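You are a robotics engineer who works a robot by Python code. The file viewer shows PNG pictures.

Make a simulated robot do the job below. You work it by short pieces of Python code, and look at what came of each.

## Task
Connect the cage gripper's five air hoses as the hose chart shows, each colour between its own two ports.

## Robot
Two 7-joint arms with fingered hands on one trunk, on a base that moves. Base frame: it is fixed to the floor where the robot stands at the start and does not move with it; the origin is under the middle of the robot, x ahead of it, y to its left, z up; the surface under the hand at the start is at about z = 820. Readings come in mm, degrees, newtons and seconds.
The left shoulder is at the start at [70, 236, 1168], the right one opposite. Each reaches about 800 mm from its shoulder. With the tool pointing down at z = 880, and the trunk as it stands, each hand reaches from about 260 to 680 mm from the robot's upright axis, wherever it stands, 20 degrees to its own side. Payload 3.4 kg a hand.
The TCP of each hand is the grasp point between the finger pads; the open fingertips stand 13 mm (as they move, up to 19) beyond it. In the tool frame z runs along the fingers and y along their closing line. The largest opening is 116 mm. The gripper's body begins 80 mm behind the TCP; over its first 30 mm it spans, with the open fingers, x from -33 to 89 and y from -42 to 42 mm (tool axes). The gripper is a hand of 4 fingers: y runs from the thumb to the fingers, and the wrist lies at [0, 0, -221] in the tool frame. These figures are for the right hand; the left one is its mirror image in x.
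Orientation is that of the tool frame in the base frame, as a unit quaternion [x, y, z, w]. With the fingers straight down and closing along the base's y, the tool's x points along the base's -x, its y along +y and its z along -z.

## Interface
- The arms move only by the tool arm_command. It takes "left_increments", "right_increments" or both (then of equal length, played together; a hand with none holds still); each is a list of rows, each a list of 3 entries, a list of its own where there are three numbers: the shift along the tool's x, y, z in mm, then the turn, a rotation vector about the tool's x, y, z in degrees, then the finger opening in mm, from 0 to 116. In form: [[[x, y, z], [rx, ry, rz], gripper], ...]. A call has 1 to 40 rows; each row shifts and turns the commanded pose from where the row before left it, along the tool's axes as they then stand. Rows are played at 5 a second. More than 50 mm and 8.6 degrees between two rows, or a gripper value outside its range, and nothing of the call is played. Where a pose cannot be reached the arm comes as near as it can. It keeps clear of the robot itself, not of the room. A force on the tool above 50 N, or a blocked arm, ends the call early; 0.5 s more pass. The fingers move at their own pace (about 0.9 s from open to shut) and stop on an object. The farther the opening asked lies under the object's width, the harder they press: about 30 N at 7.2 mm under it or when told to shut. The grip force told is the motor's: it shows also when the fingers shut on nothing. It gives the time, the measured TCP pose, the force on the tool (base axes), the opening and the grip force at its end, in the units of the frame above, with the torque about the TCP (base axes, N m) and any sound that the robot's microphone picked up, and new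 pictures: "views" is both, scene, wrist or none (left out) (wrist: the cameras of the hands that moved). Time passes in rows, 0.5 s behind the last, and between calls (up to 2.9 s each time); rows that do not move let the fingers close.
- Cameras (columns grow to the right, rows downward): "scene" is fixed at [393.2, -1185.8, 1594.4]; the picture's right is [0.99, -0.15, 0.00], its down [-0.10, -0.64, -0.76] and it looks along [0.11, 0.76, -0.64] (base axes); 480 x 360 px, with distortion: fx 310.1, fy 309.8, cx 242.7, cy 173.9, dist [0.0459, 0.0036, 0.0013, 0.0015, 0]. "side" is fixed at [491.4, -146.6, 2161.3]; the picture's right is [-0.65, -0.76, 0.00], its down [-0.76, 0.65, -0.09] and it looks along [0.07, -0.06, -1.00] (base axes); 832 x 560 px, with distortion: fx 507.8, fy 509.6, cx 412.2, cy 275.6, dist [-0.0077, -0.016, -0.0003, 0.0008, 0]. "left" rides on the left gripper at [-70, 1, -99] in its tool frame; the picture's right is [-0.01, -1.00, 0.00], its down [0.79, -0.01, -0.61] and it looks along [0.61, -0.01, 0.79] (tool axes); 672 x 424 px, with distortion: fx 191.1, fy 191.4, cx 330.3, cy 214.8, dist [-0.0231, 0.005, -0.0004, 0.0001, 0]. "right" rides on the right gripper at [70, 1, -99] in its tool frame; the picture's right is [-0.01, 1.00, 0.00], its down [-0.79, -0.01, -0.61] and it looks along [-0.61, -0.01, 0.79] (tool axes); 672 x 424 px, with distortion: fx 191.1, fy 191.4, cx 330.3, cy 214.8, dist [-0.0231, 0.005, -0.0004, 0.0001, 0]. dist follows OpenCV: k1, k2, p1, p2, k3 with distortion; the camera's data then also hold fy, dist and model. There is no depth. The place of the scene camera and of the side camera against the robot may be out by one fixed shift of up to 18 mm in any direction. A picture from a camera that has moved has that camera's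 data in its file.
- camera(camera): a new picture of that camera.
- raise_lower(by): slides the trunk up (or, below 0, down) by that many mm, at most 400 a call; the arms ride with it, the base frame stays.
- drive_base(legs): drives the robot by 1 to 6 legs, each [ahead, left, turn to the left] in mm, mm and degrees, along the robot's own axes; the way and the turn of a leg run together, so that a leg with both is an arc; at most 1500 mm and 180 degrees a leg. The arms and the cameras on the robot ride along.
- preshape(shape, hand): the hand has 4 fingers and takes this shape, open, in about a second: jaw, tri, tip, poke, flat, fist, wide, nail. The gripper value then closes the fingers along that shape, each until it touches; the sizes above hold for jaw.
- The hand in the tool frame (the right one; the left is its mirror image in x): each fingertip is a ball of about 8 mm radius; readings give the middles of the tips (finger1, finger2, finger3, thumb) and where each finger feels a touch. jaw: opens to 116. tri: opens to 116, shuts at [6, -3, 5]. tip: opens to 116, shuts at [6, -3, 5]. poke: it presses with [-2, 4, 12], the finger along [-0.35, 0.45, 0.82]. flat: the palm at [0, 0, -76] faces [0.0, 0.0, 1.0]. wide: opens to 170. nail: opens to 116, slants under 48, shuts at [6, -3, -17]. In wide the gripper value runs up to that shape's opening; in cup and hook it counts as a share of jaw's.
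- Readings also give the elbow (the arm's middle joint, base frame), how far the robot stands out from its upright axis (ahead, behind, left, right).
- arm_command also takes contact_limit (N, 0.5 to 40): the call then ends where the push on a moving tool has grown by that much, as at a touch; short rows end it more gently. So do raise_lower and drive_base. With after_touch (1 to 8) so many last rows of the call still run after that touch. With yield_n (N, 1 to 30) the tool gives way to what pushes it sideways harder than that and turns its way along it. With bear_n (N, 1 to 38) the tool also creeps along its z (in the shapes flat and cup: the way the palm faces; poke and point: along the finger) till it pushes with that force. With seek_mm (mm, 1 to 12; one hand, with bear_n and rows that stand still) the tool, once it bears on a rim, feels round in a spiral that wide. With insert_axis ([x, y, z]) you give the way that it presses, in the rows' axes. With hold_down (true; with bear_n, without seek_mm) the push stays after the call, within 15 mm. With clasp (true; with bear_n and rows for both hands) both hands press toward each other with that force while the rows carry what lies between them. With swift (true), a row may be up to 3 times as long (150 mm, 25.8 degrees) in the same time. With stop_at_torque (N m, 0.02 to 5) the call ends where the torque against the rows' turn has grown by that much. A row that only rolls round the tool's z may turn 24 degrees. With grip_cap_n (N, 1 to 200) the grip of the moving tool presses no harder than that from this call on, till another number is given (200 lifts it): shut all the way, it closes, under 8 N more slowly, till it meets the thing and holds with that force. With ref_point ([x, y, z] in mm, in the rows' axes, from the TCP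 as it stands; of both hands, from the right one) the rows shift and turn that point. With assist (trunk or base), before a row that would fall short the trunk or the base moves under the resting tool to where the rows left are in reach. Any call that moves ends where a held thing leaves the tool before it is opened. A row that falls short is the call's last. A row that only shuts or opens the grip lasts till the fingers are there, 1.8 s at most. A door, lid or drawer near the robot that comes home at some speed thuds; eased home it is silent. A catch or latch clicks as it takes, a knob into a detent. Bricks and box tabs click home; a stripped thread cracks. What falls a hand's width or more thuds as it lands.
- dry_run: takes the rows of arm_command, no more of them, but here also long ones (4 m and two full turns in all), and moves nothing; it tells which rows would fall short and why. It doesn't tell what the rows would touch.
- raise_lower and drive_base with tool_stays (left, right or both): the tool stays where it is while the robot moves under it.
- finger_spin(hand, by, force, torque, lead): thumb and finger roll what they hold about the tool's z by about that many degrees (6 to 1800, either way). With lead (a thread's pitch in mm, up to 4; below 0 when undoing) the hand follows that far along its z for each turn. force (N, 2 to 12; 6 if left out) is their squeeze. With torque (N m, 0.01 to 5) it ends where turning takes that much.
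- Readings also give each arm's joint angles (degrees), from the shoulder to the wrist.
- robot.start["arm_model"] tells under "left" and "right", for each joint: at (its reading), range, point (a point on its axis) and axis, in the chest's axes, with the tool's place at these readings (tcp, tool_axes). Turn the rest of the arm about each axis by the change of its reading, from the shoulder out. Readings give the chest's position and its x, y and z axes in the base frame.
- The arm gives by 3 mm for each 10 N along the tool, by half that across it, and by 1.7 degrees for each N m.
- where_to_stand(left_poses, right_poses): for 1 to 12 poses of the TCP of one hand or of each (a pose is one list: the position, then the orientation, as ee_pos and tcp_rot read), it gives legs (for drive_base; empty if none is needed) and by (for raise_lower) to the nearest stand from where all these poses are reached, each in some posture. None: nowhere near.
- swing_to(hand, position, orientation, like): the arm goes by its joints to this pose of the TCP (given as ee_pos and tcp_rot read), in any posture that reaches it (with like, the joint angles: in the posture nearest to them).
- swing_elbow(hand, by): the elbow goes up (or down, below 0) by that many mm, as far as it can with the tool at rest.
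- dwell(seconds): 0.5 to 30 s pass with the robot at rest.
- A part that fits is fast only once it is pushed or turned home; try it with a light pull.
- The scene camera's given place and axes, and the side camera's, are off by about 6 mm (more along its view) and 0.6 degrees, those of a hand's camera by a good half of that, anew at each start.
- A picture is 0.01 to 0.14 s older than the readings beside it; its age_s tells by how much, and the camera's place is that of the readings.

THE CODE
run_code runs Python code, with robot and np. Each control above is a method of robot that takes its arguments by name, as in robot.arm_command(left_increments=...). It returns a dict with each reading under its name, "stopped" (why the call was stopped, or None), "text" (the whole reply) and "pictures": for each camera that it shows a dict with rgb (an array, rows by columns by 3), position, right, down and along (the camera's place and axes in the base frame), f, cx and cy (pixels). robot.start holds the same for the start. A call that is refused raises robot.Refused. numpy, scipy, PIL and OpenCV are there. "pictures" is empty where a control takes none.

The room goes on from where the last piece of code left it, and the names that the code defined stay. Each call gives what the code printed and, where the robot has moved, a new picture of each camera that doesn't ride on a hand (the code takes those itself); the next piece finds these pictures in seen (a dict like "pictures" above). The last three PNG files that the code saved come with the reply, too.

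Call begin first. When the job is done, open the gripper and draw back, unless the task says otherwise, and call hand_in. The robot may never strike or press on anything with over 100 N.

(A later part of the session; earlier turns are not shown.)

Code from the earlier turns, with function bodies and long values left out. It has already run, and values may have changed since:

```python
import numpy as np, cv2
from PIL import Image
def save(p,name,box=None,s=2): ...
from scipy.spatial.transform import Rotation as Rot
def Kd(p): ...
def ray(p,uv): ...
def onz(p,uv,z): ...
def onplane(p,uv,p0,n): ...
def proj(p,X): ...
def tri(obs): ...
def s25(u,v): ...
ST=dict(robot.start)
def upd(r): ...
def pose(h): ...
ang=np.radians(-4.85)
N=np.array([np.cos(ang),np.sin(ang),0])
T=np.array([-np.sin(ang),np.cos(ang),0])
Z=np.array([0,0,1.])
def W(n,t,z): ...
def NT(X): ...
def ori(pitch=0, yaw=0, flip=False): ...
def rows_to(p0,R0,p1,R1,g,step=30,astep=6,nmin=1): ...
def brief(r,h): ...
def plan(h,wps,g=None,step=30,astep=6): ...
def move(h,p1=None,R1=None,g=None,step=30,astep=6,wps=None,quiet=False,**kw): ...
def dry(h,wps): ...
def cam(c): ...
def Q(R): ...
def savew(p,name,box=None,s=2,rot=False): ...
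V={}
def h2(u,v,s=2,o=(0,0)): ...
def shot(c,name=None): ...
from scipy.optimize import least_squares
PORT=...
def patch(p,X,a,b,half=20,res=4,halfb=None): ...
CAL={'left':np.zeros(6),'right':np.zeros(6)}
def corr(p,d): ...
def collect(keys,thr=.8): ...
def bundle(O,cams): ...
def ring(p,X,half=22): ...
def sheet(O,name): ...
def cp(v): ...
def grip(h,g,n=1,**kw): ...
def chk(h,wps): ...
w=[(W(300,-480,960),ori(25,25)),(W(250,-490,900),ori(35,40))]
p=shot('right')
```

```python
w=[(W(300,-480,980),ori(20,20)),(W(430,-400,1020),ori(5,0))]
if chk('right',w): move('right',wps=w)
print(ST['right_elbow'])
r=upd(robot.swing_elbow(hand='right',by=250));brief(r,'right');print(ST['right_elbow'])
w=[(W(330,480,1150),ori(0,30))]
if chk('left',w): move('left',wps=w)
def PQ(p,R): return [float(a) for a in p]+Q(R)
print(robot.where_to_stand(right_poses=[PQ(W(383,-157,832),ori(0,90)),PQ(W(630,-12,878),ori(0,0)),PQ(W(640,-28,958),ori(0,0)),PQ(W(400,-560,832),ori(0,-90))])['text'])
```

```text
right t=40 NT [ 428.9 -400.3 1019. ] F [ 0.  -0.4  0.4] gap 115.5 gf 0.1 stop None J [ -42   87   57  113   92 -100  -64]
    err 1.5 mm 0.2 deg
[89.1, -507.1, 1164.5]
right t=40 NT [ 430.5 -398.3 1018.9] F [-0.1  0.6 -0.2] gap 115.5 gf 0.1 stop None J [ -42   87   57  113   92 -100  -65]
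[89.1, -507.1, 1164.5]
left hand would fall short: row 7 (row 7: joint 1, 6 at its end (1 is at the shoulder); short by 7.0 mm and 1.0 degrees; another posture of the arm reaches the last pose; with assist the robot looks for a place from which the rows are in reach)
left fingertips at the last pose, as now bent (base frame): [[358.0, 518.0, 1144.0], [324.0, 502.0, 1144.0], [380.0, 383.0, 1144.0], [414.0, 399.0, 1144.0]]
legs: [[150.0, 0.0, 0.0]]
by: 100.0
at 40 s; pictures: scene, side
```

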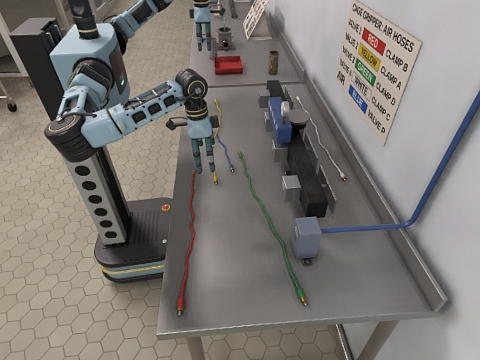

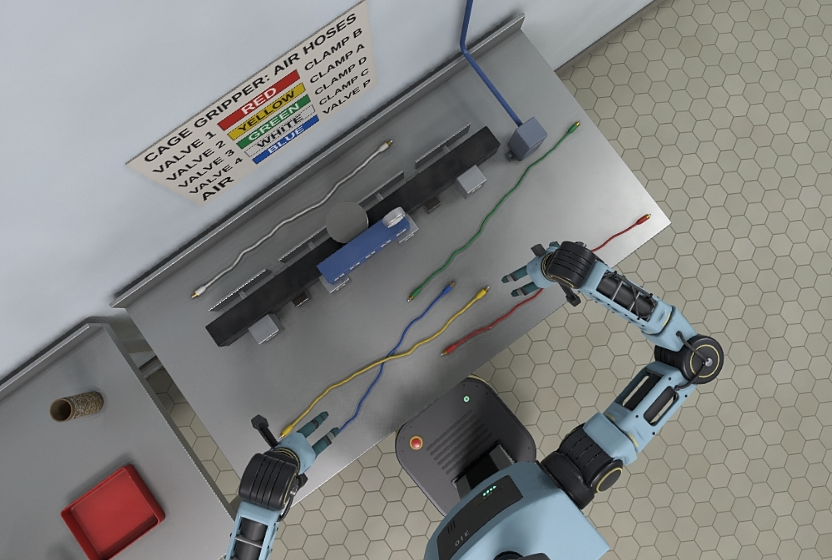

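```python
print(r['text'][:200])
AM=robot.start['arm_model']
def fk(h,q):
    m=AM[h];R=np.eye(3);t=np.zeros(3);pts=[]
    for i in range(7):
        a=np.array(m['axis'][i]);a=a/np.linalg.norm(a);p=np.array(m['point'][i])
        pts.append(R@p+t)
        Ri=Rot.from_rotvec(a*np.radians(q[i]-m['at'][i])).as_matrix()
        t=t+R@(p-Ri@p);R=R@Ri
    return R@np.array(m['tcp'])+t,R@np.array(m['tool_axes']).T,pts
p_,R_,pts_=fk('right',ST['right_joint angles']);print(p_+ST['chest position'],pose('right')[0],pts_[3]+ST['chest position'],np.degrees(Rot.from_matrix(R_.T@pose('right')[1]).magnitude()))
def ik(h,p,R,stand,q0):
    # stand=(n,t,z,heading rel N)
    c=W(*stand[:3]);Rc=Rot.from_euler('z',np.degrees(ang)+stand[3],degrees=True).as_matrix()
    pl=Rc.T@(p-c);Rl=Rc.T@R;rg=np.array(AM[h]['range']);mid=rg.mean(1);hw=(rg[:,1]-rg[:,0])/2
    def f(q):
        a,B,_=fk(h,q)
        return np.concatenate([a-pl,np.degrees(Rot.from_matrix(B.T@Rl).as_rotvec())*3,((q-mid)/hw)**3*1.0])
    s=least_squares(f,np.clip(q0,rg[:,0]+1,rg[:,1]-1),bounds=(rg[:,0],rg[:,1]),max_nfev=60)
    return s.x,np.linalg.norm(s.fun[:6]),np.minimum(s.x-rg[:,0],rg[:,1]-s.x).min(),NT(Rc@fk(h,s.x)[2][3]+c)
q0=np.array([-30,110,30,100,100,-66,-43.])
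tests={'redL':(W(383,-157,832),ori(0,90)),'B':(W(630,-12,878),ori(0,0)),'1':(W(640,-28,958),ori(0,0)),'1hi':(W(500,-100,1030),ori(0,0)),'redR':(W(400,-560,832),ori(0,-90))}
for stand in[(100,0,1170,0),(100,0,1250,0),(130,50,1270,0),(150,0,1300,0)]:
    print(stand)
    for k,(p,R) in tests.items():
        q,e,m,el=ik('right',p,R,stand,q0);print('  ',k,q.round(),'e %.1f m %.0f'%(e,m),el.round())
```

```text
time: 40.2
left_ee_pos: [444.6, 164.1, 1150.0]
left_tcp_rot: [0.042, 0.999, 0.001, 0.001]
left_wrist_force: [-0.2, -1.1, 0.4]
left_torque: [0.0, 0.01, 0.0]
left_finger_gap: 115.7
left_grasp_force: 0.1
[ 394.1 -432.1 1022.8] [ 395.3 -433.3 1018.9] [  89.6 -509.  1167. ] 0.3538800075938756
(100, 0, 1170, 0)
   redL [-65. 141.  37. 139.  75. -52. -84.] e 0.0 m 1 [ 379. -393. 1246.]
   B [-66. 147.  52. 106. 101. -40. -26.] e 100.2 m 0 [ 396. -364. 1253.]
   1 [-66. 147.  62. 100. 106. -55. -30.] e 75.0 m 0 [ 395. -362. 1258.]
   1hi [-52. 146.  63. 113. 118. -76. -22.] e 0.0 m 1 [ 364. -367. 1310.]
   redR [-36.  57.  39. 100.  64. -93. -11.] e 0.0 m 22 [ 107. -475. 1052.]
(100, 0, 1250, 0)
   redL [-66. 147.  22. 133.  62. -32. -78.] e 33.4 m 0 [ 393. -374. 1323.]
   B [-66. 147.  42. 109.  96. -29. -23.] e 134.0 m 0 [ 395. -367. 1329.]
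   1 [-66. 147.  51. 104. 103. -41. -28.] e 95.2 m 0 [ 396. -364. 1333.]
   1hi [-61. 147.  59. 115. 108. -68. -18.] e 0.0 m 0 [ 386. -362. 1357.]
   redR [-31.  56.  25.  91.  61. -81. -13.] e 0.0 m 34 [ 116. -468. 1116.]
(130, 50, 1270, 0)
   redL [-66. 147.  11. 135.  46. -28. -68.] e 26.9 m 0 [ 421. -328. 1340.]
   B [-66. 147.  37. 110.  95. -29. -23.] e 106.3 m 0 [ 425. -319. 1348.]
   1 [-66. 147.  47. 104. 103. -44. -29.] e 64.3 m 0 [ 426. -315. 1351.]
   1hi [-54. 139.  48. 126. 104. -62. -19.] e 0.0 m 8 [ 386. -348. 1386.]
   redR [-30.  53.  28.  80.  60. -79. -25.] e 0.0 m 36 [ 144. -412. 1126.]
(150, 0, 1300, 0)
   redL [-66. 147.  12. 137.  44. -24. -65.] e 74.0 m 0 [ 442. -378. 1370.]
   B [-66. 147.  36. 115.  88. -24. -14.] e 144.8 m 0 [ 445. -369. 1377.]
   1 [-66. 147.  45. 111.  97. -35. -21.] e 96.6 m 0 [ 445. -366. 1381.]
   1hi [-64. 147.  55. 125.  98. -61.  -6.] e 0.0 m 0 [ 442. -363. 1394.]
   redR [-32.  41.  31.  90.  50. -81. -23.] e 0.0 m 34 [ 135. -426. 1122.]
at 40 s; pictures: none, as the robot has not moved
```

```python
qA=np.array([70,30,70,90,70,-90,0.]);qA2=np.array([70,30,-70,90,70,-90,0.])
seeds=[qA,qA2,np.array([70,30,70,90,-90,90,0.]),np.array([70,30,-70,90,-70,90,0.]),np.array([70,30,-70,90,-70,90,150.]),np.array([70,30,-70,90,-70,90,-150.])]
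for stand in[(100,0,1170,0),(130,0,1250,0)]:
    print(stand)
    for k,(p,R) in tests.items():
        for s in seeds:
            q,e,m,el=ik('right',p,R,stand,s)
            if e<1: print('  ',k,q.round(),'e %.1f m %.0f'%(e,m),el.round())
```

```text
(100, 0, 1170, 0)
   redL [ 68.  58. -96. 139.  63. -83. -97.] e 0.0 m 5 [ 323. -452. 1104.]
   redL [  54.   58.  -83.  139. -120.   88.   80.] e 0.1 m 5 [ 307. -451. 1076.]
   redL [  70.   58.  -98.  139. -116.   82.   84.] e 0.0 m 5 [ 325. -451. 1109.]
   redL [  70.   58.  -98.  139. -116.   82.   84.] e 0.0 m 5 [ 325. -451. 1109.]
   B [ 82.   9. -92.  65.  84. -84. -33.] e 0.0 m 31 [ 440. -248. 1133.]
   B [ 83.   9. -93.  65.  86. -83. -33.] e 0.0 m 32 [ 440. -248. 1137.]
   B [  74.    8.  -79.   65. -108.   91.  145.] e 0.0 m 24 [ 434. -245. 1101.]
   B [ 87.   8. -99.  65. -88.  80. 147.] e 0.0 m 25 [ 442. -246. 1152.]
   B [ 87.   8. -99.  65. -88.  80. 147.] e 0.0 m 25 [ 442. -246. 1152.]
   1 [ 94.  11. -95.  66.  96. -88. -35.] e 0.0 m 27 [ 441. -259. 1189.]
   1 [ 94.  11. -95.  66.  96. -88. -35.] e 0.0 m 27 [ 441. -259. 1189.]
   1 [ 88.  11. -85.  66. -94.  94. 145.] e 0.1 m 21 [ 442. -259. 1163.]
   1 [  99.   10. -104.   66.  -76.   83.  144.] e 0.0 m 28 [ 439. -255. 1209.]
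   1 [  99.   10. -104.   66.  -76.   83.  144.] e 0.0 m 28 [ 439. -255. 1209.]
   1hi [111.  39. -98. 113. 107. -89. -17.] e 0.0 m 26 [ 385. -382. 1250.]
   1hi [111.  39. -98. 113. 107. -89. -17.] e 0.0 m 26 [ 385. -382. 1250.]
   1hi [ 119.   37. -106.  113.  -68.   83.  161.] e 0.0 m 11 [ 377. -378. 1277.]
   1hi [ 123.   36. -110.  113.  -66.   80.  160.] e 0.0 m 12 [ 372. -374. 1290.]
   1hi [ 123.   36. -110.  113.  -66.   80.  160.] e 0.0 m 12 [ 372. -374. 1290.]
   redR [-28.  51.  38. 100.  57. -99. -15.] e 0.0 m 16 [ 114. -459. 1021.]
   redR [ 35. 106. -69. 100.  99. -57.  -6.] e 0.0 m 41 [ 148. -505. 1216.]
   redR [ 95.   5. 114. 100.  89.  65.  76.] e 0.0 m 28 [ 438. -286. 1181.]
   redR [-17. 122. -40. 100. -49.  36. 161.] e 0.0 m 11 [ 226. -476. 1289.]
(130, 0, 1250, 0)
   redL [ -34.  -22.  -11.  134.  -24. -100.  172.] e 0.0 m 0 [  81. -127. 1026.]
   redL [ 44.  56. -91. 134.  44. -80. -98.] e 0.0 m 10 [ 320. -446. 1126.]
   redL [  29.   55.  -76.  134. -139.   86.   76.] e 0.0 m 10 [ 290. -444. 1099.]
   redL [  50.   56.  -97.  134. -134.   78.   84.] e 0.0 m 10 [ 331. -446. 1136.]
   redL [  50.   56.  -97.  134. -134.   78.   84.] e 0.0 m 10 [ 331. -446. 1136.]
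   B [ 66.  10. -83.  69.  68. -84. -32.] e 0.0 m 31 [ 450. -254. 1144.]
   B [ 72.  10. -91.  69.  75. -79. -30.] e 0.0 m 33 [ 458. -255. 1164.]
   B [  64.   10.  -81.   69. -115.   85.  148.] e 0.1 m 24 [ 448. -253. 1137.]
   B [  74.   10.  -95.   69. -102.   77.  151.] e 0.0 m 21 [ 461. -255. 1172.]
   B [  74.   10.  -95.   69. -102.   77.  151.] e 0.0 m 21 [ 461. -255. 1172.]
   1 [ 79.  15. -87.  75.  79. -87. -30.] e 0.0 m 28 [ 464. -277. 1199.]
   1 [ 84.  15. -95.  75.  86. -82. -29.] e 0.0 m 33 [ 468. -276. 1221.]
   1 [  65.   12.  -66.   75. -119.   99.  146.] e 0.0 m 16 [ 450. -263. 1144.]
   1 [  88.   14. -101.   75.  -89.   79.  151.] e 0.0 m 21 [ 470. -274. 1237.]
   1 [  88.   14. -101.   75.  -89.   79.  151.] e 0.0 m 21 [ 470. -274. 1237.]
   1hi [ 98.  41. -98. 122.  94. -84. -10.] e 0.0 m 22 [ 420. -393. 1279.]
   1hi [ 99.  41. -99. 122.  94. -84. -10.] e 0.0 m 22 [ 420. -393. 1283.]
   1hi [ 100.   41. -100.  122.  -85.   83.  170.] e 0.0 m 2 [ 420. -392. 1287.]
   1hi [ 107.   40. -107.  122.  -82.   78.  170.] e 0.0 m 2 [ 418. -388. 1310.]
   1hi [ 107.   40. -107.  122.  -82.   78.  170.] e 0.0 m 2 [ 418. -388. 1310.]
   redR [ -15.   28.   42.   95.   31. -101.  -34.] e 0.0 m 14 [ 157. -379. 1020.]
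   redR [ 20. 101. -68.  95.  99. -42.  -7.] e 0.0 m 46 [ 199. -508. 1277.]
   redR [ 79.   7. 118.  95. 104.  65.  72.] e 0.0 m 29 [ 459. -293. 1187.]
   redR [-28. 111. -36.  95. -59.  28. 164.] e 0.0 m 8 [ 258. -495. 1315.]
at 40 s; pictures: none, as the robot has not moved
```

```python
r=upd(robot.raise_lower(by=60));print(ST['chest position'])
def stand_now():
    c=NT(ST['chest position']);return (c[0],c[1],c[2],ST['robot x, y, heading'][2]-np.degrees(ang))
p,R=W(450,-300,1080),ori(0,0)
q,e,m,el=ik('right',p,R,stand_now(),np.array([95,40,-95,100,95,-85,-20.]));print(q,e,m,el)
r=upd(robot.swing_to(hand='right',position=list(map(float,p)),orientation=Q(R),like=list(map(float,q))));brief(r,'right')
w=[(W(400,420,1130),ori(0,0))]
if chk('left',w): move('left',wps=w)
for stand in[(80,30,1230,0),(100,50,1230,0)]:
    print(stand)
    for k,(p,R) in list(tests.items())+[('redLup',(W(390,-157,900),ori(0,90)))]:
        q,e,m,el=ik('right',p,R,stand,np.array([80,40,-90,100,85,-85,-30.]));print('  ',k,q.round(),'e %.1f m %.0f'%(e,m),el.round())
```

```text
[2.2, -0.7, 1226.8]
[103.7  75.1 -92.3 111.   97.4 -99.  -48.7] 0.003686969629380533 15.968896051371232 [ 206.5 -476.1 1250.1]
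right t=46 NT [ 449.8 -300.6 1081.5] F [-0.7 -1.5  0.1] gap 115.5 gf 0.1 stop None J [  93   76  -81  112   95 -101  -48]
left t=48 NT [ 402.2  420.3 1129.2] F [ 0.7 -0.7  0.1] gap 115.7 gf 0.1 stop None J [109  75 -90 102 -81 106 -67]
    err 2.4 mm 0.1 deg
(80, 30, 1230, 0)
   redL [  52.   61.  -89.  130.   55.  -78. -107.] e 0.0 m 14 [ 273. -429. 1134.]
   B [ 74.   9. -89.  57.  78. -80. -41.] e 0.0 m 32 [ 412. -218. 1156.]
   1 [ 85.  13. -93.  62.  88. -85. -41.] e 0.0 m 30 [ 420. -237. 1208.]
   1hi [101.  43. -99. 113.  97. -86. -21.] e 0.0 m 29 [ 363. -372. 1269.]
   redR [ 19.  94. -56.  83. 100. -54. -13.] e 0.0 m 53 [ 165. -479. 1230.]
   redLup [  68.   64.  -92.  136.   67.  -82. -106.] e 0.0 m 8 [ 282. -437. 1174.]
(100, 50, 1230, 0)
   redL [  46.   67.  -85.  134.   52.  -77. -109.] e 0.0 m 10 [ 265. -425. 1140.]
   B [ 75.  16. -91.  68.  78. -80. -37.] e 0.0 m 35 [ 429. -233. 1159.]
   1 [ 86.  20. -94.  72.  89. -84. -37.] e 0.0 m 31 [ 434. -250. 1213.]
   1hi [101.  49. -98. 119.  97. -87. -21.] e 0.0 m 25 [ 365. -373. 1266.]
   redR [ 24.  96. -65.  81. 104. -52. -18.] e 0.0 m 51 [ 179. -459. 1237.]
   redLup [  61.   71.  -87.  141.   65.  -82. -108.] e 0.0 m 3 [ 272. -433. 1175.]
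at 48 s; pictures: scene, side
```

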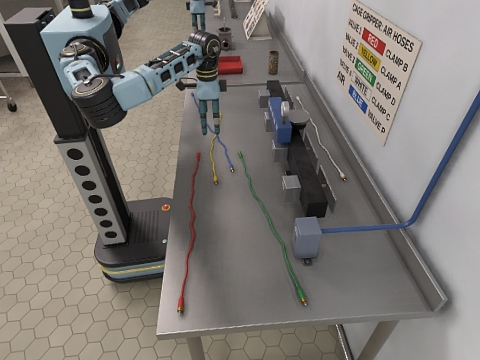

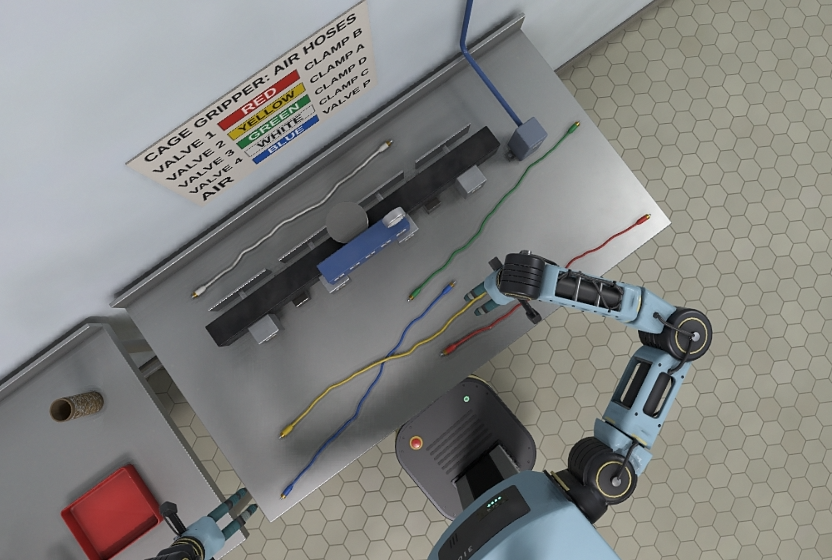

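```python
def drive_to(n,t,hd=-4.5,**kw):
    x,y,h=ST['robot x, y, heading'];d=W(n,t,0)-np.array([x,y,0]);d=Rot.from_euler('z',-(h+hd)/2,degrees=True).apply(d)
    r=upd(robot.drive_base(legs=[[float(d[0]),float(d[1]),float(hd-h)]],**kw))
    print('base',NT(list(ST['robot x, y, heading'][:2])+[0]),ST['robot x, y, heading'][2],r['stopped']);return r
drive_to(80,30)
def look(name,c='right'):
    p=shot(c,name);q=corr(p,CAL[c]);out=[]
    for k,X in PORT.items():
        z=ring(q,X)
        if z and z[1]>.75: out.append('%s(%.1f,%.1f)'%(k,(z[2]-X)@T,(z[2]-X)@Z))
    print(name,' '.join(out));return q
move('right',W(560,-120,990),ori(0,0));savew(look('r7'),'a.png',rot=True)
move('right',W(590,-12,900),ori(0,0));savew(look('r8'),'b.png',rot=True)
move('right',W(560,40,950),ori(20,25));savew(look('r9'),'c.png',rot=True)
```

```text
base [80.5 28.8  0. ] -4.5 None
right t=52 NT [ 556.2 -120.   992. ] F [0.6 0.5 0.8] gap 115.5 gf 0.1 stop None J [ 84  42 -86 101  86 -91 -30]
    err 4.3 mm 0.3 deg
r7 D(4.3,3.5) C(0.1,1.6) B(-2.2,2.1) A(-7.1,-2.1) 1(-1.9,1.4) 2(-1.7,1.1) 3(-1.1,1.2) 4(-1.1,0.5) P(-0.6,1.2)
right t=54 NT [590.7 -12.  899.7] F [-0.1  0.4 -0.2] gap 115.5 gf 0.0 stop None J [ 78  17 -92  76  80 -82 -30]
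    err 0.8 mm 0.3 deg
r8 C(1.0,1.2) B(-0.6,1.7) A(-8.7,1.8) 4(-0.6,0.7) P(-0.1,1.1)
right t=56 NT [561.7  40.7 950.4] F [-0.2 -0.2  0.2] gap 115.5 gf 0.1 stop None J [ 83  23 -94 103  65 -73 -31]
    err 1.9 mm 0.4 deg
r9 B(-2.4,1.3) 3(-1.8,1.5)
at 56 s; pictures: scene, side, a.png, b.png, c.png
```

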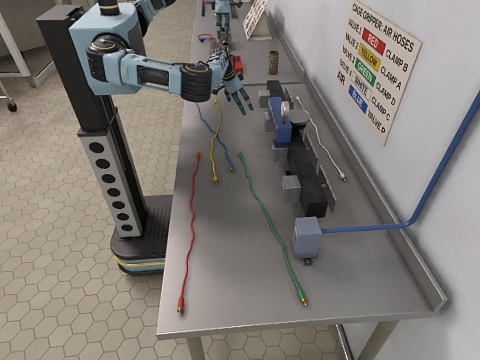

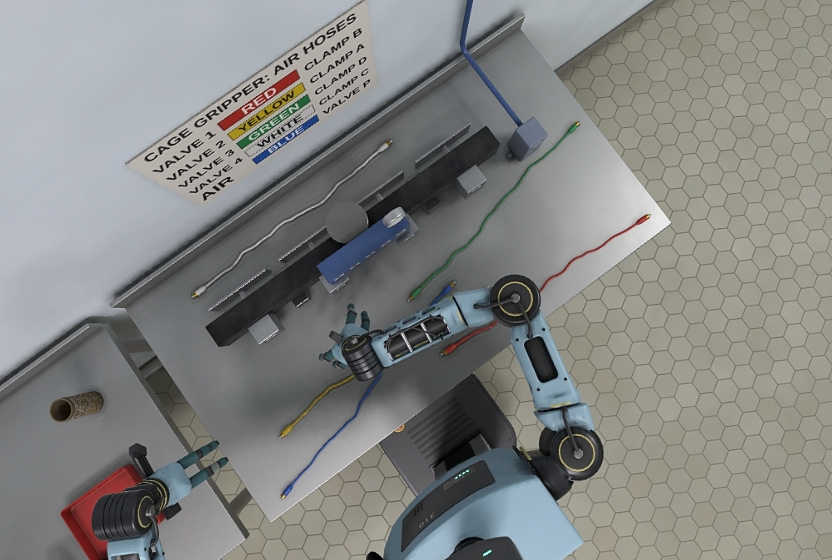

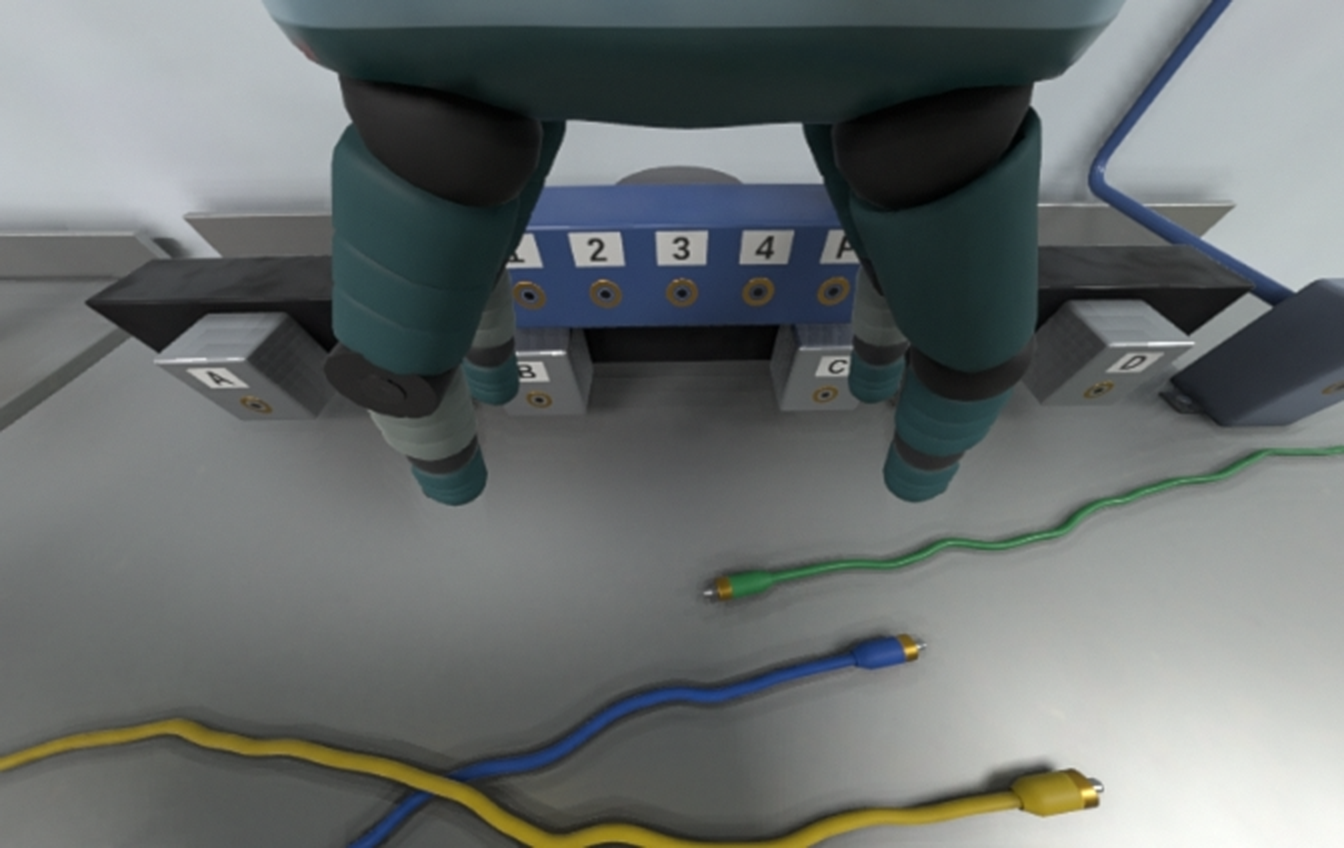

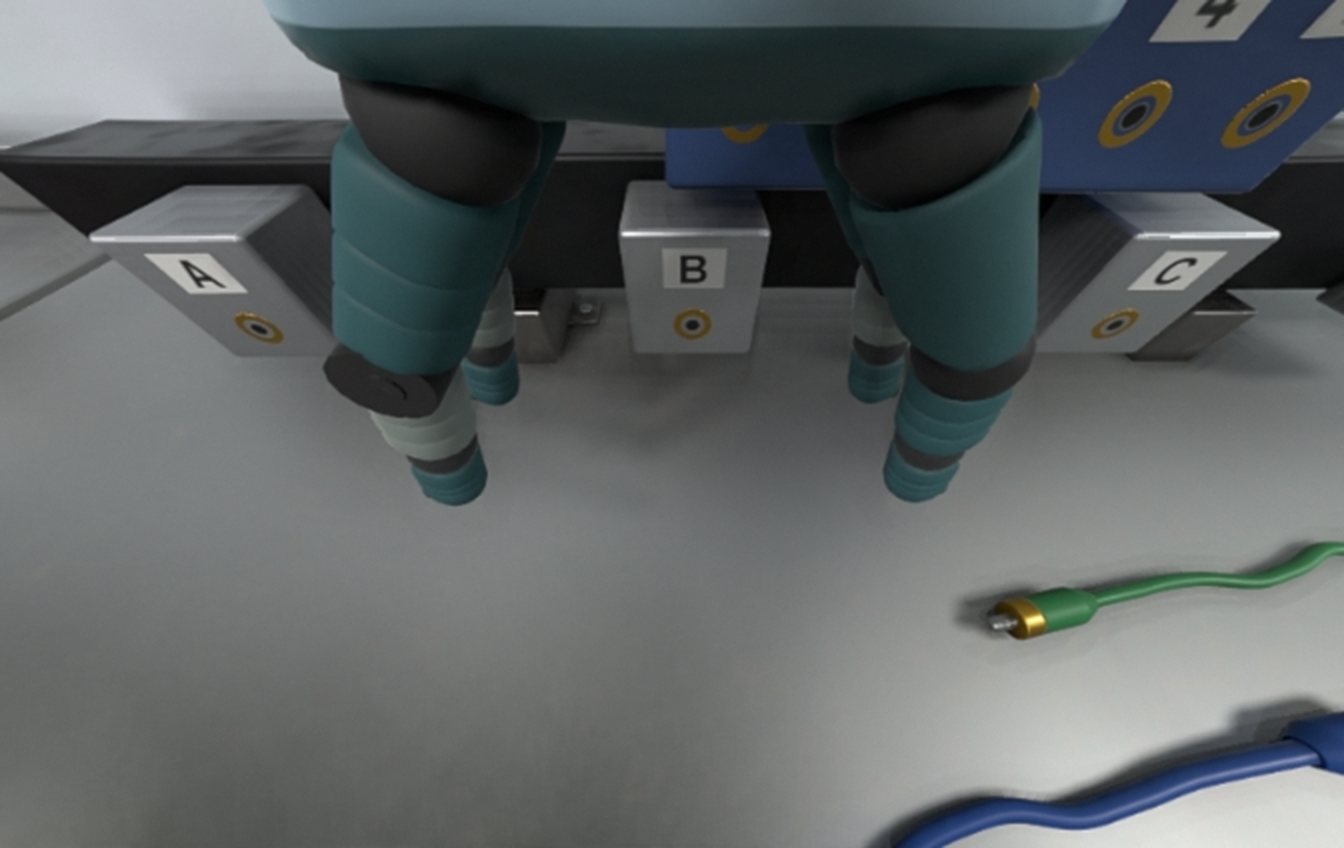

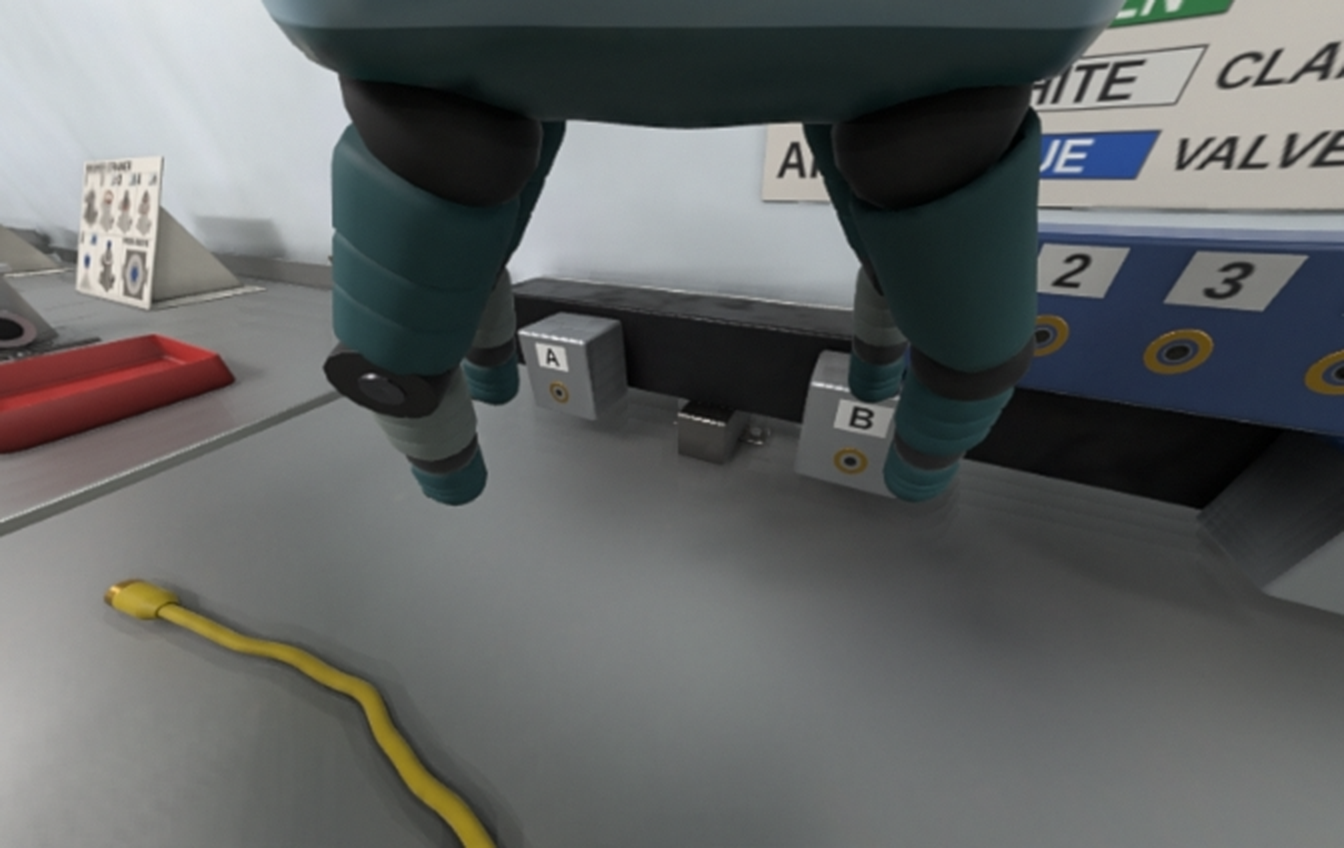

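```python
PORT['A']=W(662,196,878)
for it in range(2):
    O=collect(list(V),.78)
    if it: bundle(O,['right'])
def sph(p,X,r,n=40):
    d=X-p['position'];D=np.linalg.norm(d);d=d/D;a=np.cross(d,[0.3,0.5,0.8]);a/=np.linalg.norm(a);b=np.cross(d,a)
    c=X-d*r*r/D;rr=r*np.sqrt(1-r*r/D/D);th=np.linspace(0,2*np.pi,n)
    return proj(p,c+rr*(np.cos(th)[:,None]*a+np.sin(th)[:,None]*b))
def over(p,curves,box,s,name=None,rot=True):
    im=np.array(Image.fromarray(p['rgb']).crop(box).resize(((box[2]-box[0])*s,(box[3]-box[1])*s),Image.LANCZOS))
    for c,col in curves:
        c=((np.atleast_2d(c)-box[:2]+.5)*s-.5)
        if len(c)==1: cv2.drawMarker(im,tuple(int(round(a)) for a in c[0]),col,cv2.MARKER_CROSS,10,1)
        else: cv2.polylines(im,[np.round(c*16).astype(np.int32)],False,col,1,cv2.LINE_AA,4)
    if rot: im=im[::-1,::-1]
    if name: Image.fromarray(im).save(name)
    return im
p=V['r9'];tp,tR=p['tcp'];print(ST['right_fingertips'])
cv=[]
for f in ST['right_fingertips']:
    X=tp+tR@np.array(f);cv+=[(sph(p,X,8),(255,0,0)),(sph(corr(p,CAL['right']),X,8),(255,255,0))]
over(p,cv,(185,160,485,270),5,'a.png');
```

```text
AIR [ 669.2 -617.5  876.2] 5
D [ 668.5 -430.9  875.4] 6
C [ 667.2 -222.6  875.3] 7
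B [663.9 -14.9 875.9] 7
A [660.1 189.7 877.6] 5
1 [674.3 -30.5 955.5] 5
2 [675.1 -74.3 955.6] 4
3 [ 675.1 -118.8  956.1] 4
4 [ 676.8 -162.6  955.3] 5
P [ 677.2 -206.6  955.3] 5
right [1.8, -4.71, 3.01, -0.17, 0.16, -0.14] [0.81, 0.84, 0.42, 0.1, 0.06, 0.04]
r1 8 [-0.33, -0.24] [0.2, 0.14]
r2 7 [0.15, 0.22] [0.09, 0.26]
r3 5 [0.17, -0.15] [0.09, 0.08]
r4 2 [-0.28, 0.39] [0.1, 0.29]
r5 7 [-0.21, 0.41] [0.21, 0.21]
r6 7 [-0.3, 0.06] [0.4, 0.44]
r7 9 [0.35, -0.22] [0.31, 0.2]
r8 5 [-0.09, 0.06] [0.24, 0.11]
r9 3 [0.43, -0.25] [0.37, 0.41]
[[18.5, 65.2, 4.5], [-19.7, 65.9, 5.4], [-18.9, -66.4, 5.1], [19.1, -66.5, 5.1]]
at 56 s; pictures: a.png
```

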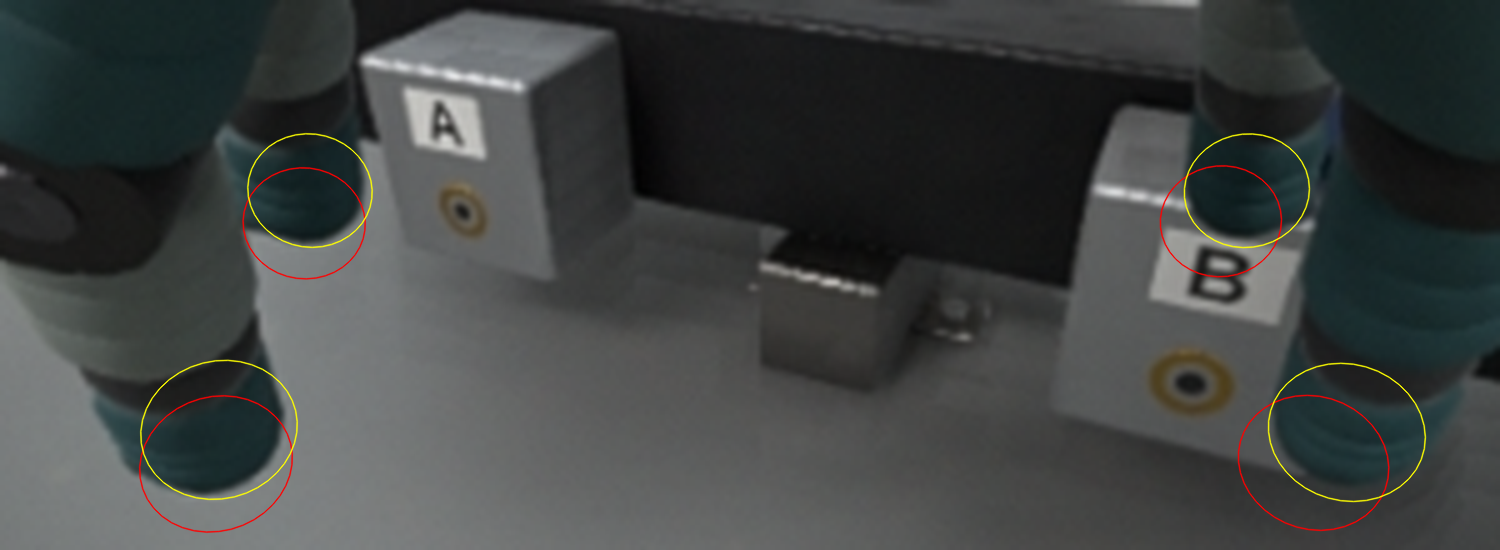

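```python
ZP=827.5
def topview(p,c,name=None,half=60,res=6,z=ZP,halfb=None):
    # picture: right = -T, up = +N
    c=np.array([c[0],c[1],z]);im=patch(p,c,-T,-N,half,res,halfb).copy()
    hb=halfb or half;cn,ct,_=NT(c);stp=10 if half<=80 else 50
    for t in np.arange(np.ceil((ct-half)/stp)*stp,ct+half,stp):
        u=int((ct-t+half)*res);cv2.line(im,(u,0),(u,8),(255,255,255),1);cv2.putText(im,'%d'%t,(u-14,22),0,.35,(255,255,255))
    for n in np.arange(np.ceil((cn-hb)/stp)*stp,cn+hb,stp):
        v=int((cn-n+hb)*res);cv2.line(im,(0,v),(8,v),(255,255,255),1);cv2.putText(im,'%d'%n,(10,v+4),0,.35,(255,255,255))
    if name: Image.fromarray(im).save(name)
    return im
w=[(W(480,-80,960),ori(0,45)),(W(385,-175,890),ori(0,85))]
if chk('right',w): move('right',wps=w,g=60)
p=look('g1');savew(p,'a.png',rot=True);topview(p,W(380,-150,0),'b.png');
```

```text
right t=59 NT [ 383.1 -177.3  890.9] F [ 0.  -0.5 -0.8] gap 59.4 gf 0.1 stop None J [  82   68 -109  139   67  -75 -100]
    err 3.2 mm 0.4 deg
g1 B(1.1,-1.2) 1(1.5,-0.7)
at 59 s; pictures: scene, side, a.png, b.png
```

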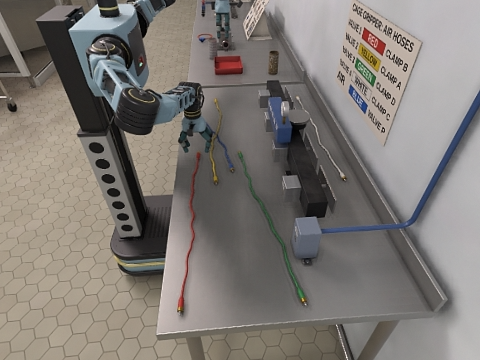

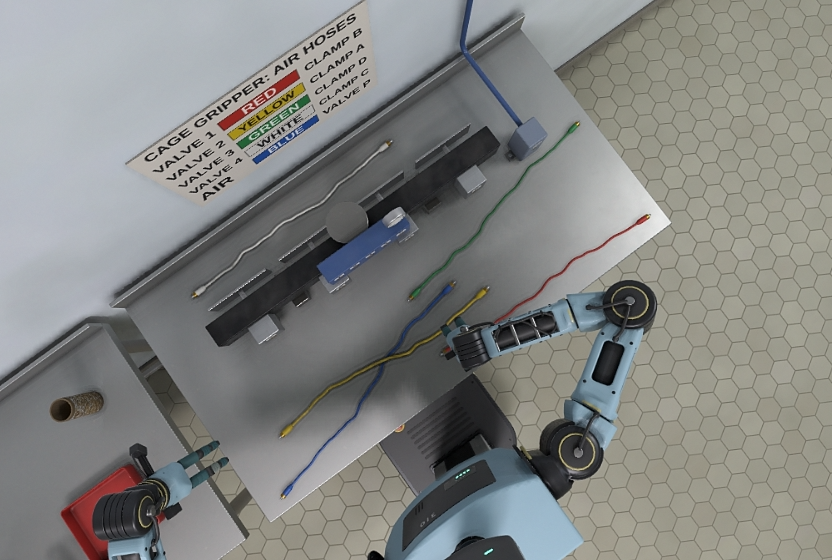

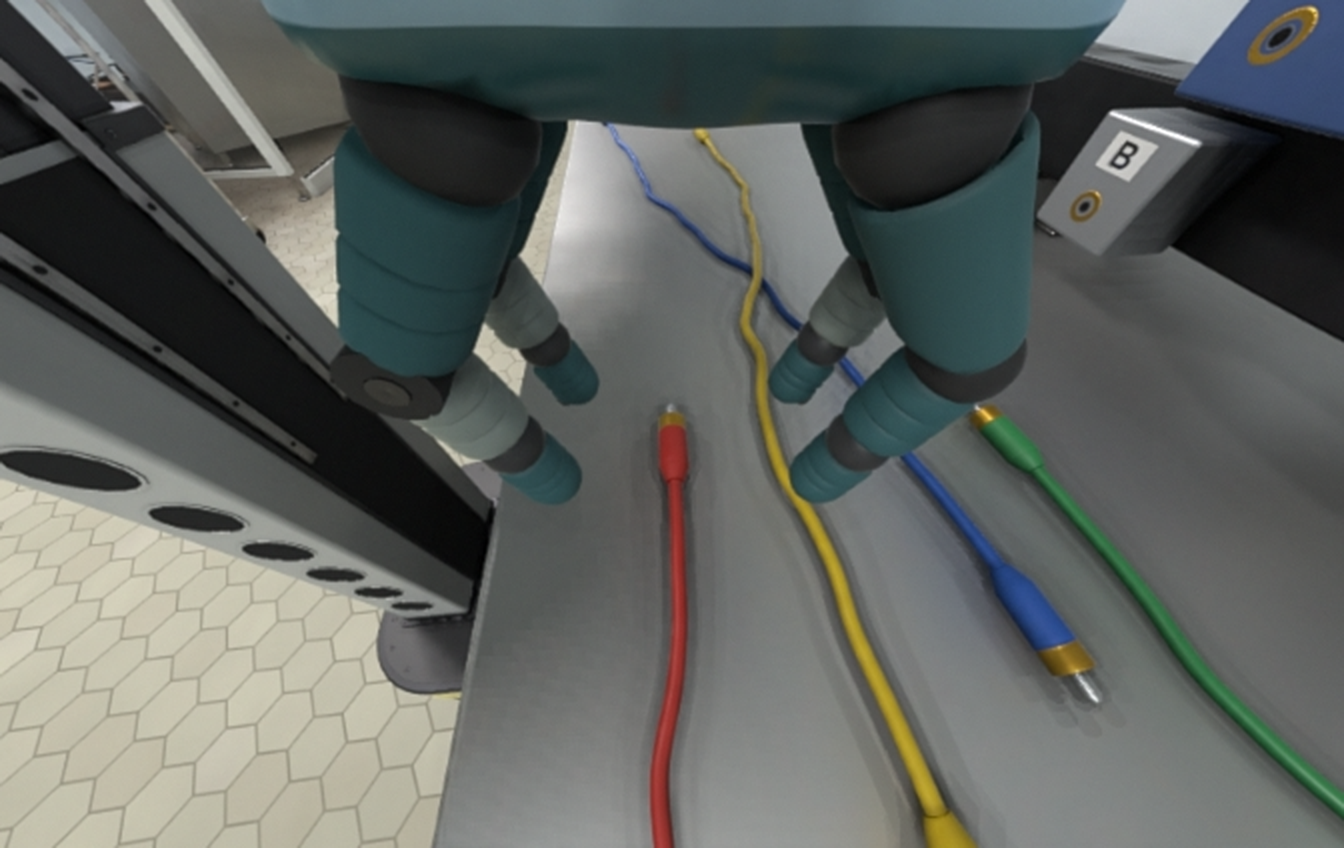

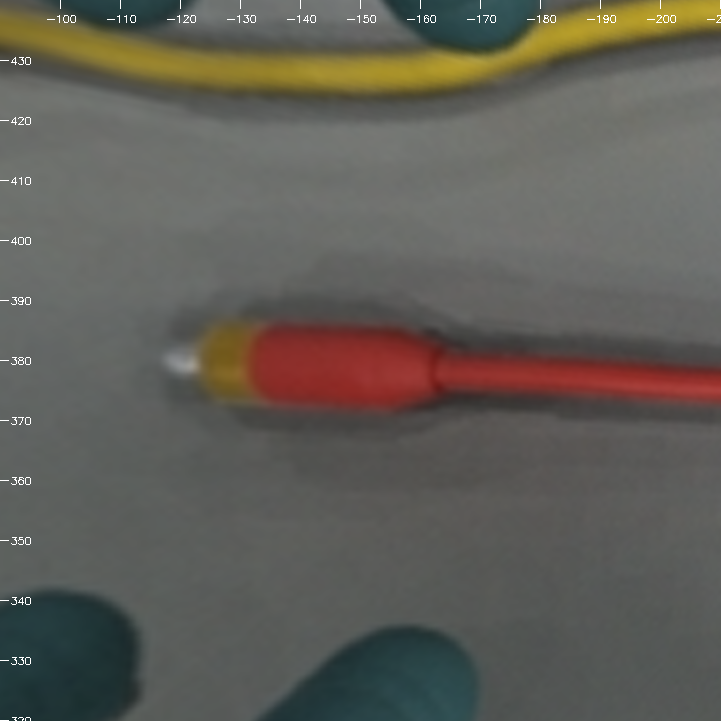

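```python
def dirv(yaw): return np.cos(np.radians(yaw))*N+np.sin(np.radians(yaw))*T
def plugcurves(p,o,a,col=(255,255,255)):
    a=a/np.linalg.norm(a);b=np.cross(a,Z);b/=np.linalg.norm(b);c=np.cross(a,b);th=np.linspace(0,2*np.pi,40);out=[]
    C=lambda s,r: proj(p,o+a*s+r*(np.cos(th)[:,None]*b+np.sin(th)[:,None]*c))
    def hull(*cs):
        h=cv2.convexHull(np.vstack(cs).astype(np.float32))[:,0];return np.vstack([h,h[:1]])
    out.append((hull(C(0,6.9),C(-8,6.9)),col));out.append((hull(C(-8,6.9),C(-29,6.9),C(-36,3.6)),col));out.append((hull(C(0,2.8),sph(p,o+a*6.7,2.8)),col))
    return out
def settle(h,p1,R1,tol=.6,n=3,**kw):
    for i in range(n):
        p,R=pose(h)
        if np.linalg.norm(p-p1)<tol and np.degrees(Rot.from_matrix(R.T@R1).magnitude())<.4: break
        move(h,p1,R1,quiet=True,**kw)
    p,R=pose(h);print('settled',NT(p),'err',NT(p-p1),'%.2f deg'%np.degrees(Rot.from_matrix(R.T@R1).magnitude()))
def approach(tip,back,z=850,g=30,grab=17):
    global PK
    tip=np.array(tip,float);back=np.array(back,float);d=tip-back;yaw=np.degrees(np.arctan2(d[1],d[0]))
    a=dirv(yaw);o=W(*((tip+back)/2),ZP)+a*13.2
    PK=dict(o=o,a=a,yaw=yaw,tcp=o-a*(grab+19))
    t=PK['tcp'].copy();t[2]=z;print('yaw',yaw,'len',np.linalg.norm(d))
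    move('right',t,ori(0,yaw),g=g,step=15,astep=4);settle('right',t,ori(0,yaw))
approach((380,-117.5),(378.2,-163))
p=look('g2');over(p,plugcurves(p,PK['o'],PK['a']),(250,120,410,280),6,'a.png')
r=move('right',pose('right')[0]-Z*25,step=2,contact_limit=3)
print(r['text'])
p=look('g3');over(p,plugcurves(p,PK['o'],PK['a']),(250,120,410,280),6,'b.png');
```

```text
yaw 87.73453512361908 len 45.535590476022165
right t=60 NT [ 378.1 -161.2  848.5] F [ 0.4  0.4 -0.1] gap 28.6 gf 0.2 stop None J [  76   62 -112  135   61  -72  -99]
    err 2.4 mm 0.3 deg
settled [ 377.8 -163.8  849.2] err [-0.4 -0.8 -0.8] 0.22 deg
g2 B(-0.8,-2.1)
right t=64 NT [ 378.7 -163.3  834.1] F [-1.   1.   1.9] gap 29.9 gf 0.0 stop stopped in row 10 (right hand): the force on the tool changed by as much as was asked; the commanded pose now lies on the row's line, as far along as the tool got J [  74   61 -112  133   58  -70  -99]
   > right_touch: [-, -, -, [17.3, -24.9, 13.7]]
    err 10.0 mm 0.0 deg
time: 64.3
left_ee_pos: [545.1, 370.8, 1128.6]
left_tcp_rot: [0.081, 0.997, -0.005, -0.002]
left_wrist_force: [0.2, -0.6, 0.1]
left_torque: [-0.04, 0.01, -0.04]
left_finger_gap: 115.7
left_grasp_force: 0.0
left_shape: jaw
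left_fingertips: [[-19.0, 65.7, 5.0], [19.9, 66.6, 4.4], [18.8, -65.7, 4.4], [-19.0, -66.8, 4.9]]
left_joint angles: [110.7, 74.9, -92.0, 101.0, -80.6, 106.4, -67.3]
left_elbow: [283.8, 498.2, 1257.8]
right_ee_pos: [363.5, -194.7, 834.1]
right_tcp_rot: [-0.663, 0.749, -0.001, -0.001]
right_wrist_force: [-0.9, 1.1, 1.9]
right_torque: [0.03, -0.03, -0.01]
right_finger_gap: 29.9
right_grasp_force: 0.0
right_shape: jaw
right_fingertips: [[18.3, 23.1, 4.5], [-19.1, 23.9, 4.8], [-18.2, -23.1, 4.7], [19.2, -23.5, 5.6]]
right_touch: [-, -, -, [17.3, -24.9, 13.7]]
right_joint angles: [74.4, 61.4, -112.3, 132.7, 58.4, -70.1, -99.0]
right_elbow: [259.7, -456.7, 1174.4]
right joints allow a turn about the tool's z of: [280.0, -80.0]
trunk travel left (down, up): [-733.0, 207.0]
robot x, y, heading: [82.5, 21.9, -4.5]
stands out: [532.0, 263.0, 555.0, 530.0]
chest position: [84.5, 21.7, 1225.4]
chest axes: [[0.9969, -0.0787, -0.0021], [0.0787, 0.9969, -0.0006], [0.0021, 0.0005, 1.0]]
stopped in row 10 (right hand): the force on the tool changed by as much as was asked; the commanded pose now lies on the row's line, as far along as the tool got
g3 B(-0.4,-0.0)
at 64 s; pictures: scene, side, a.png, b.png
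```

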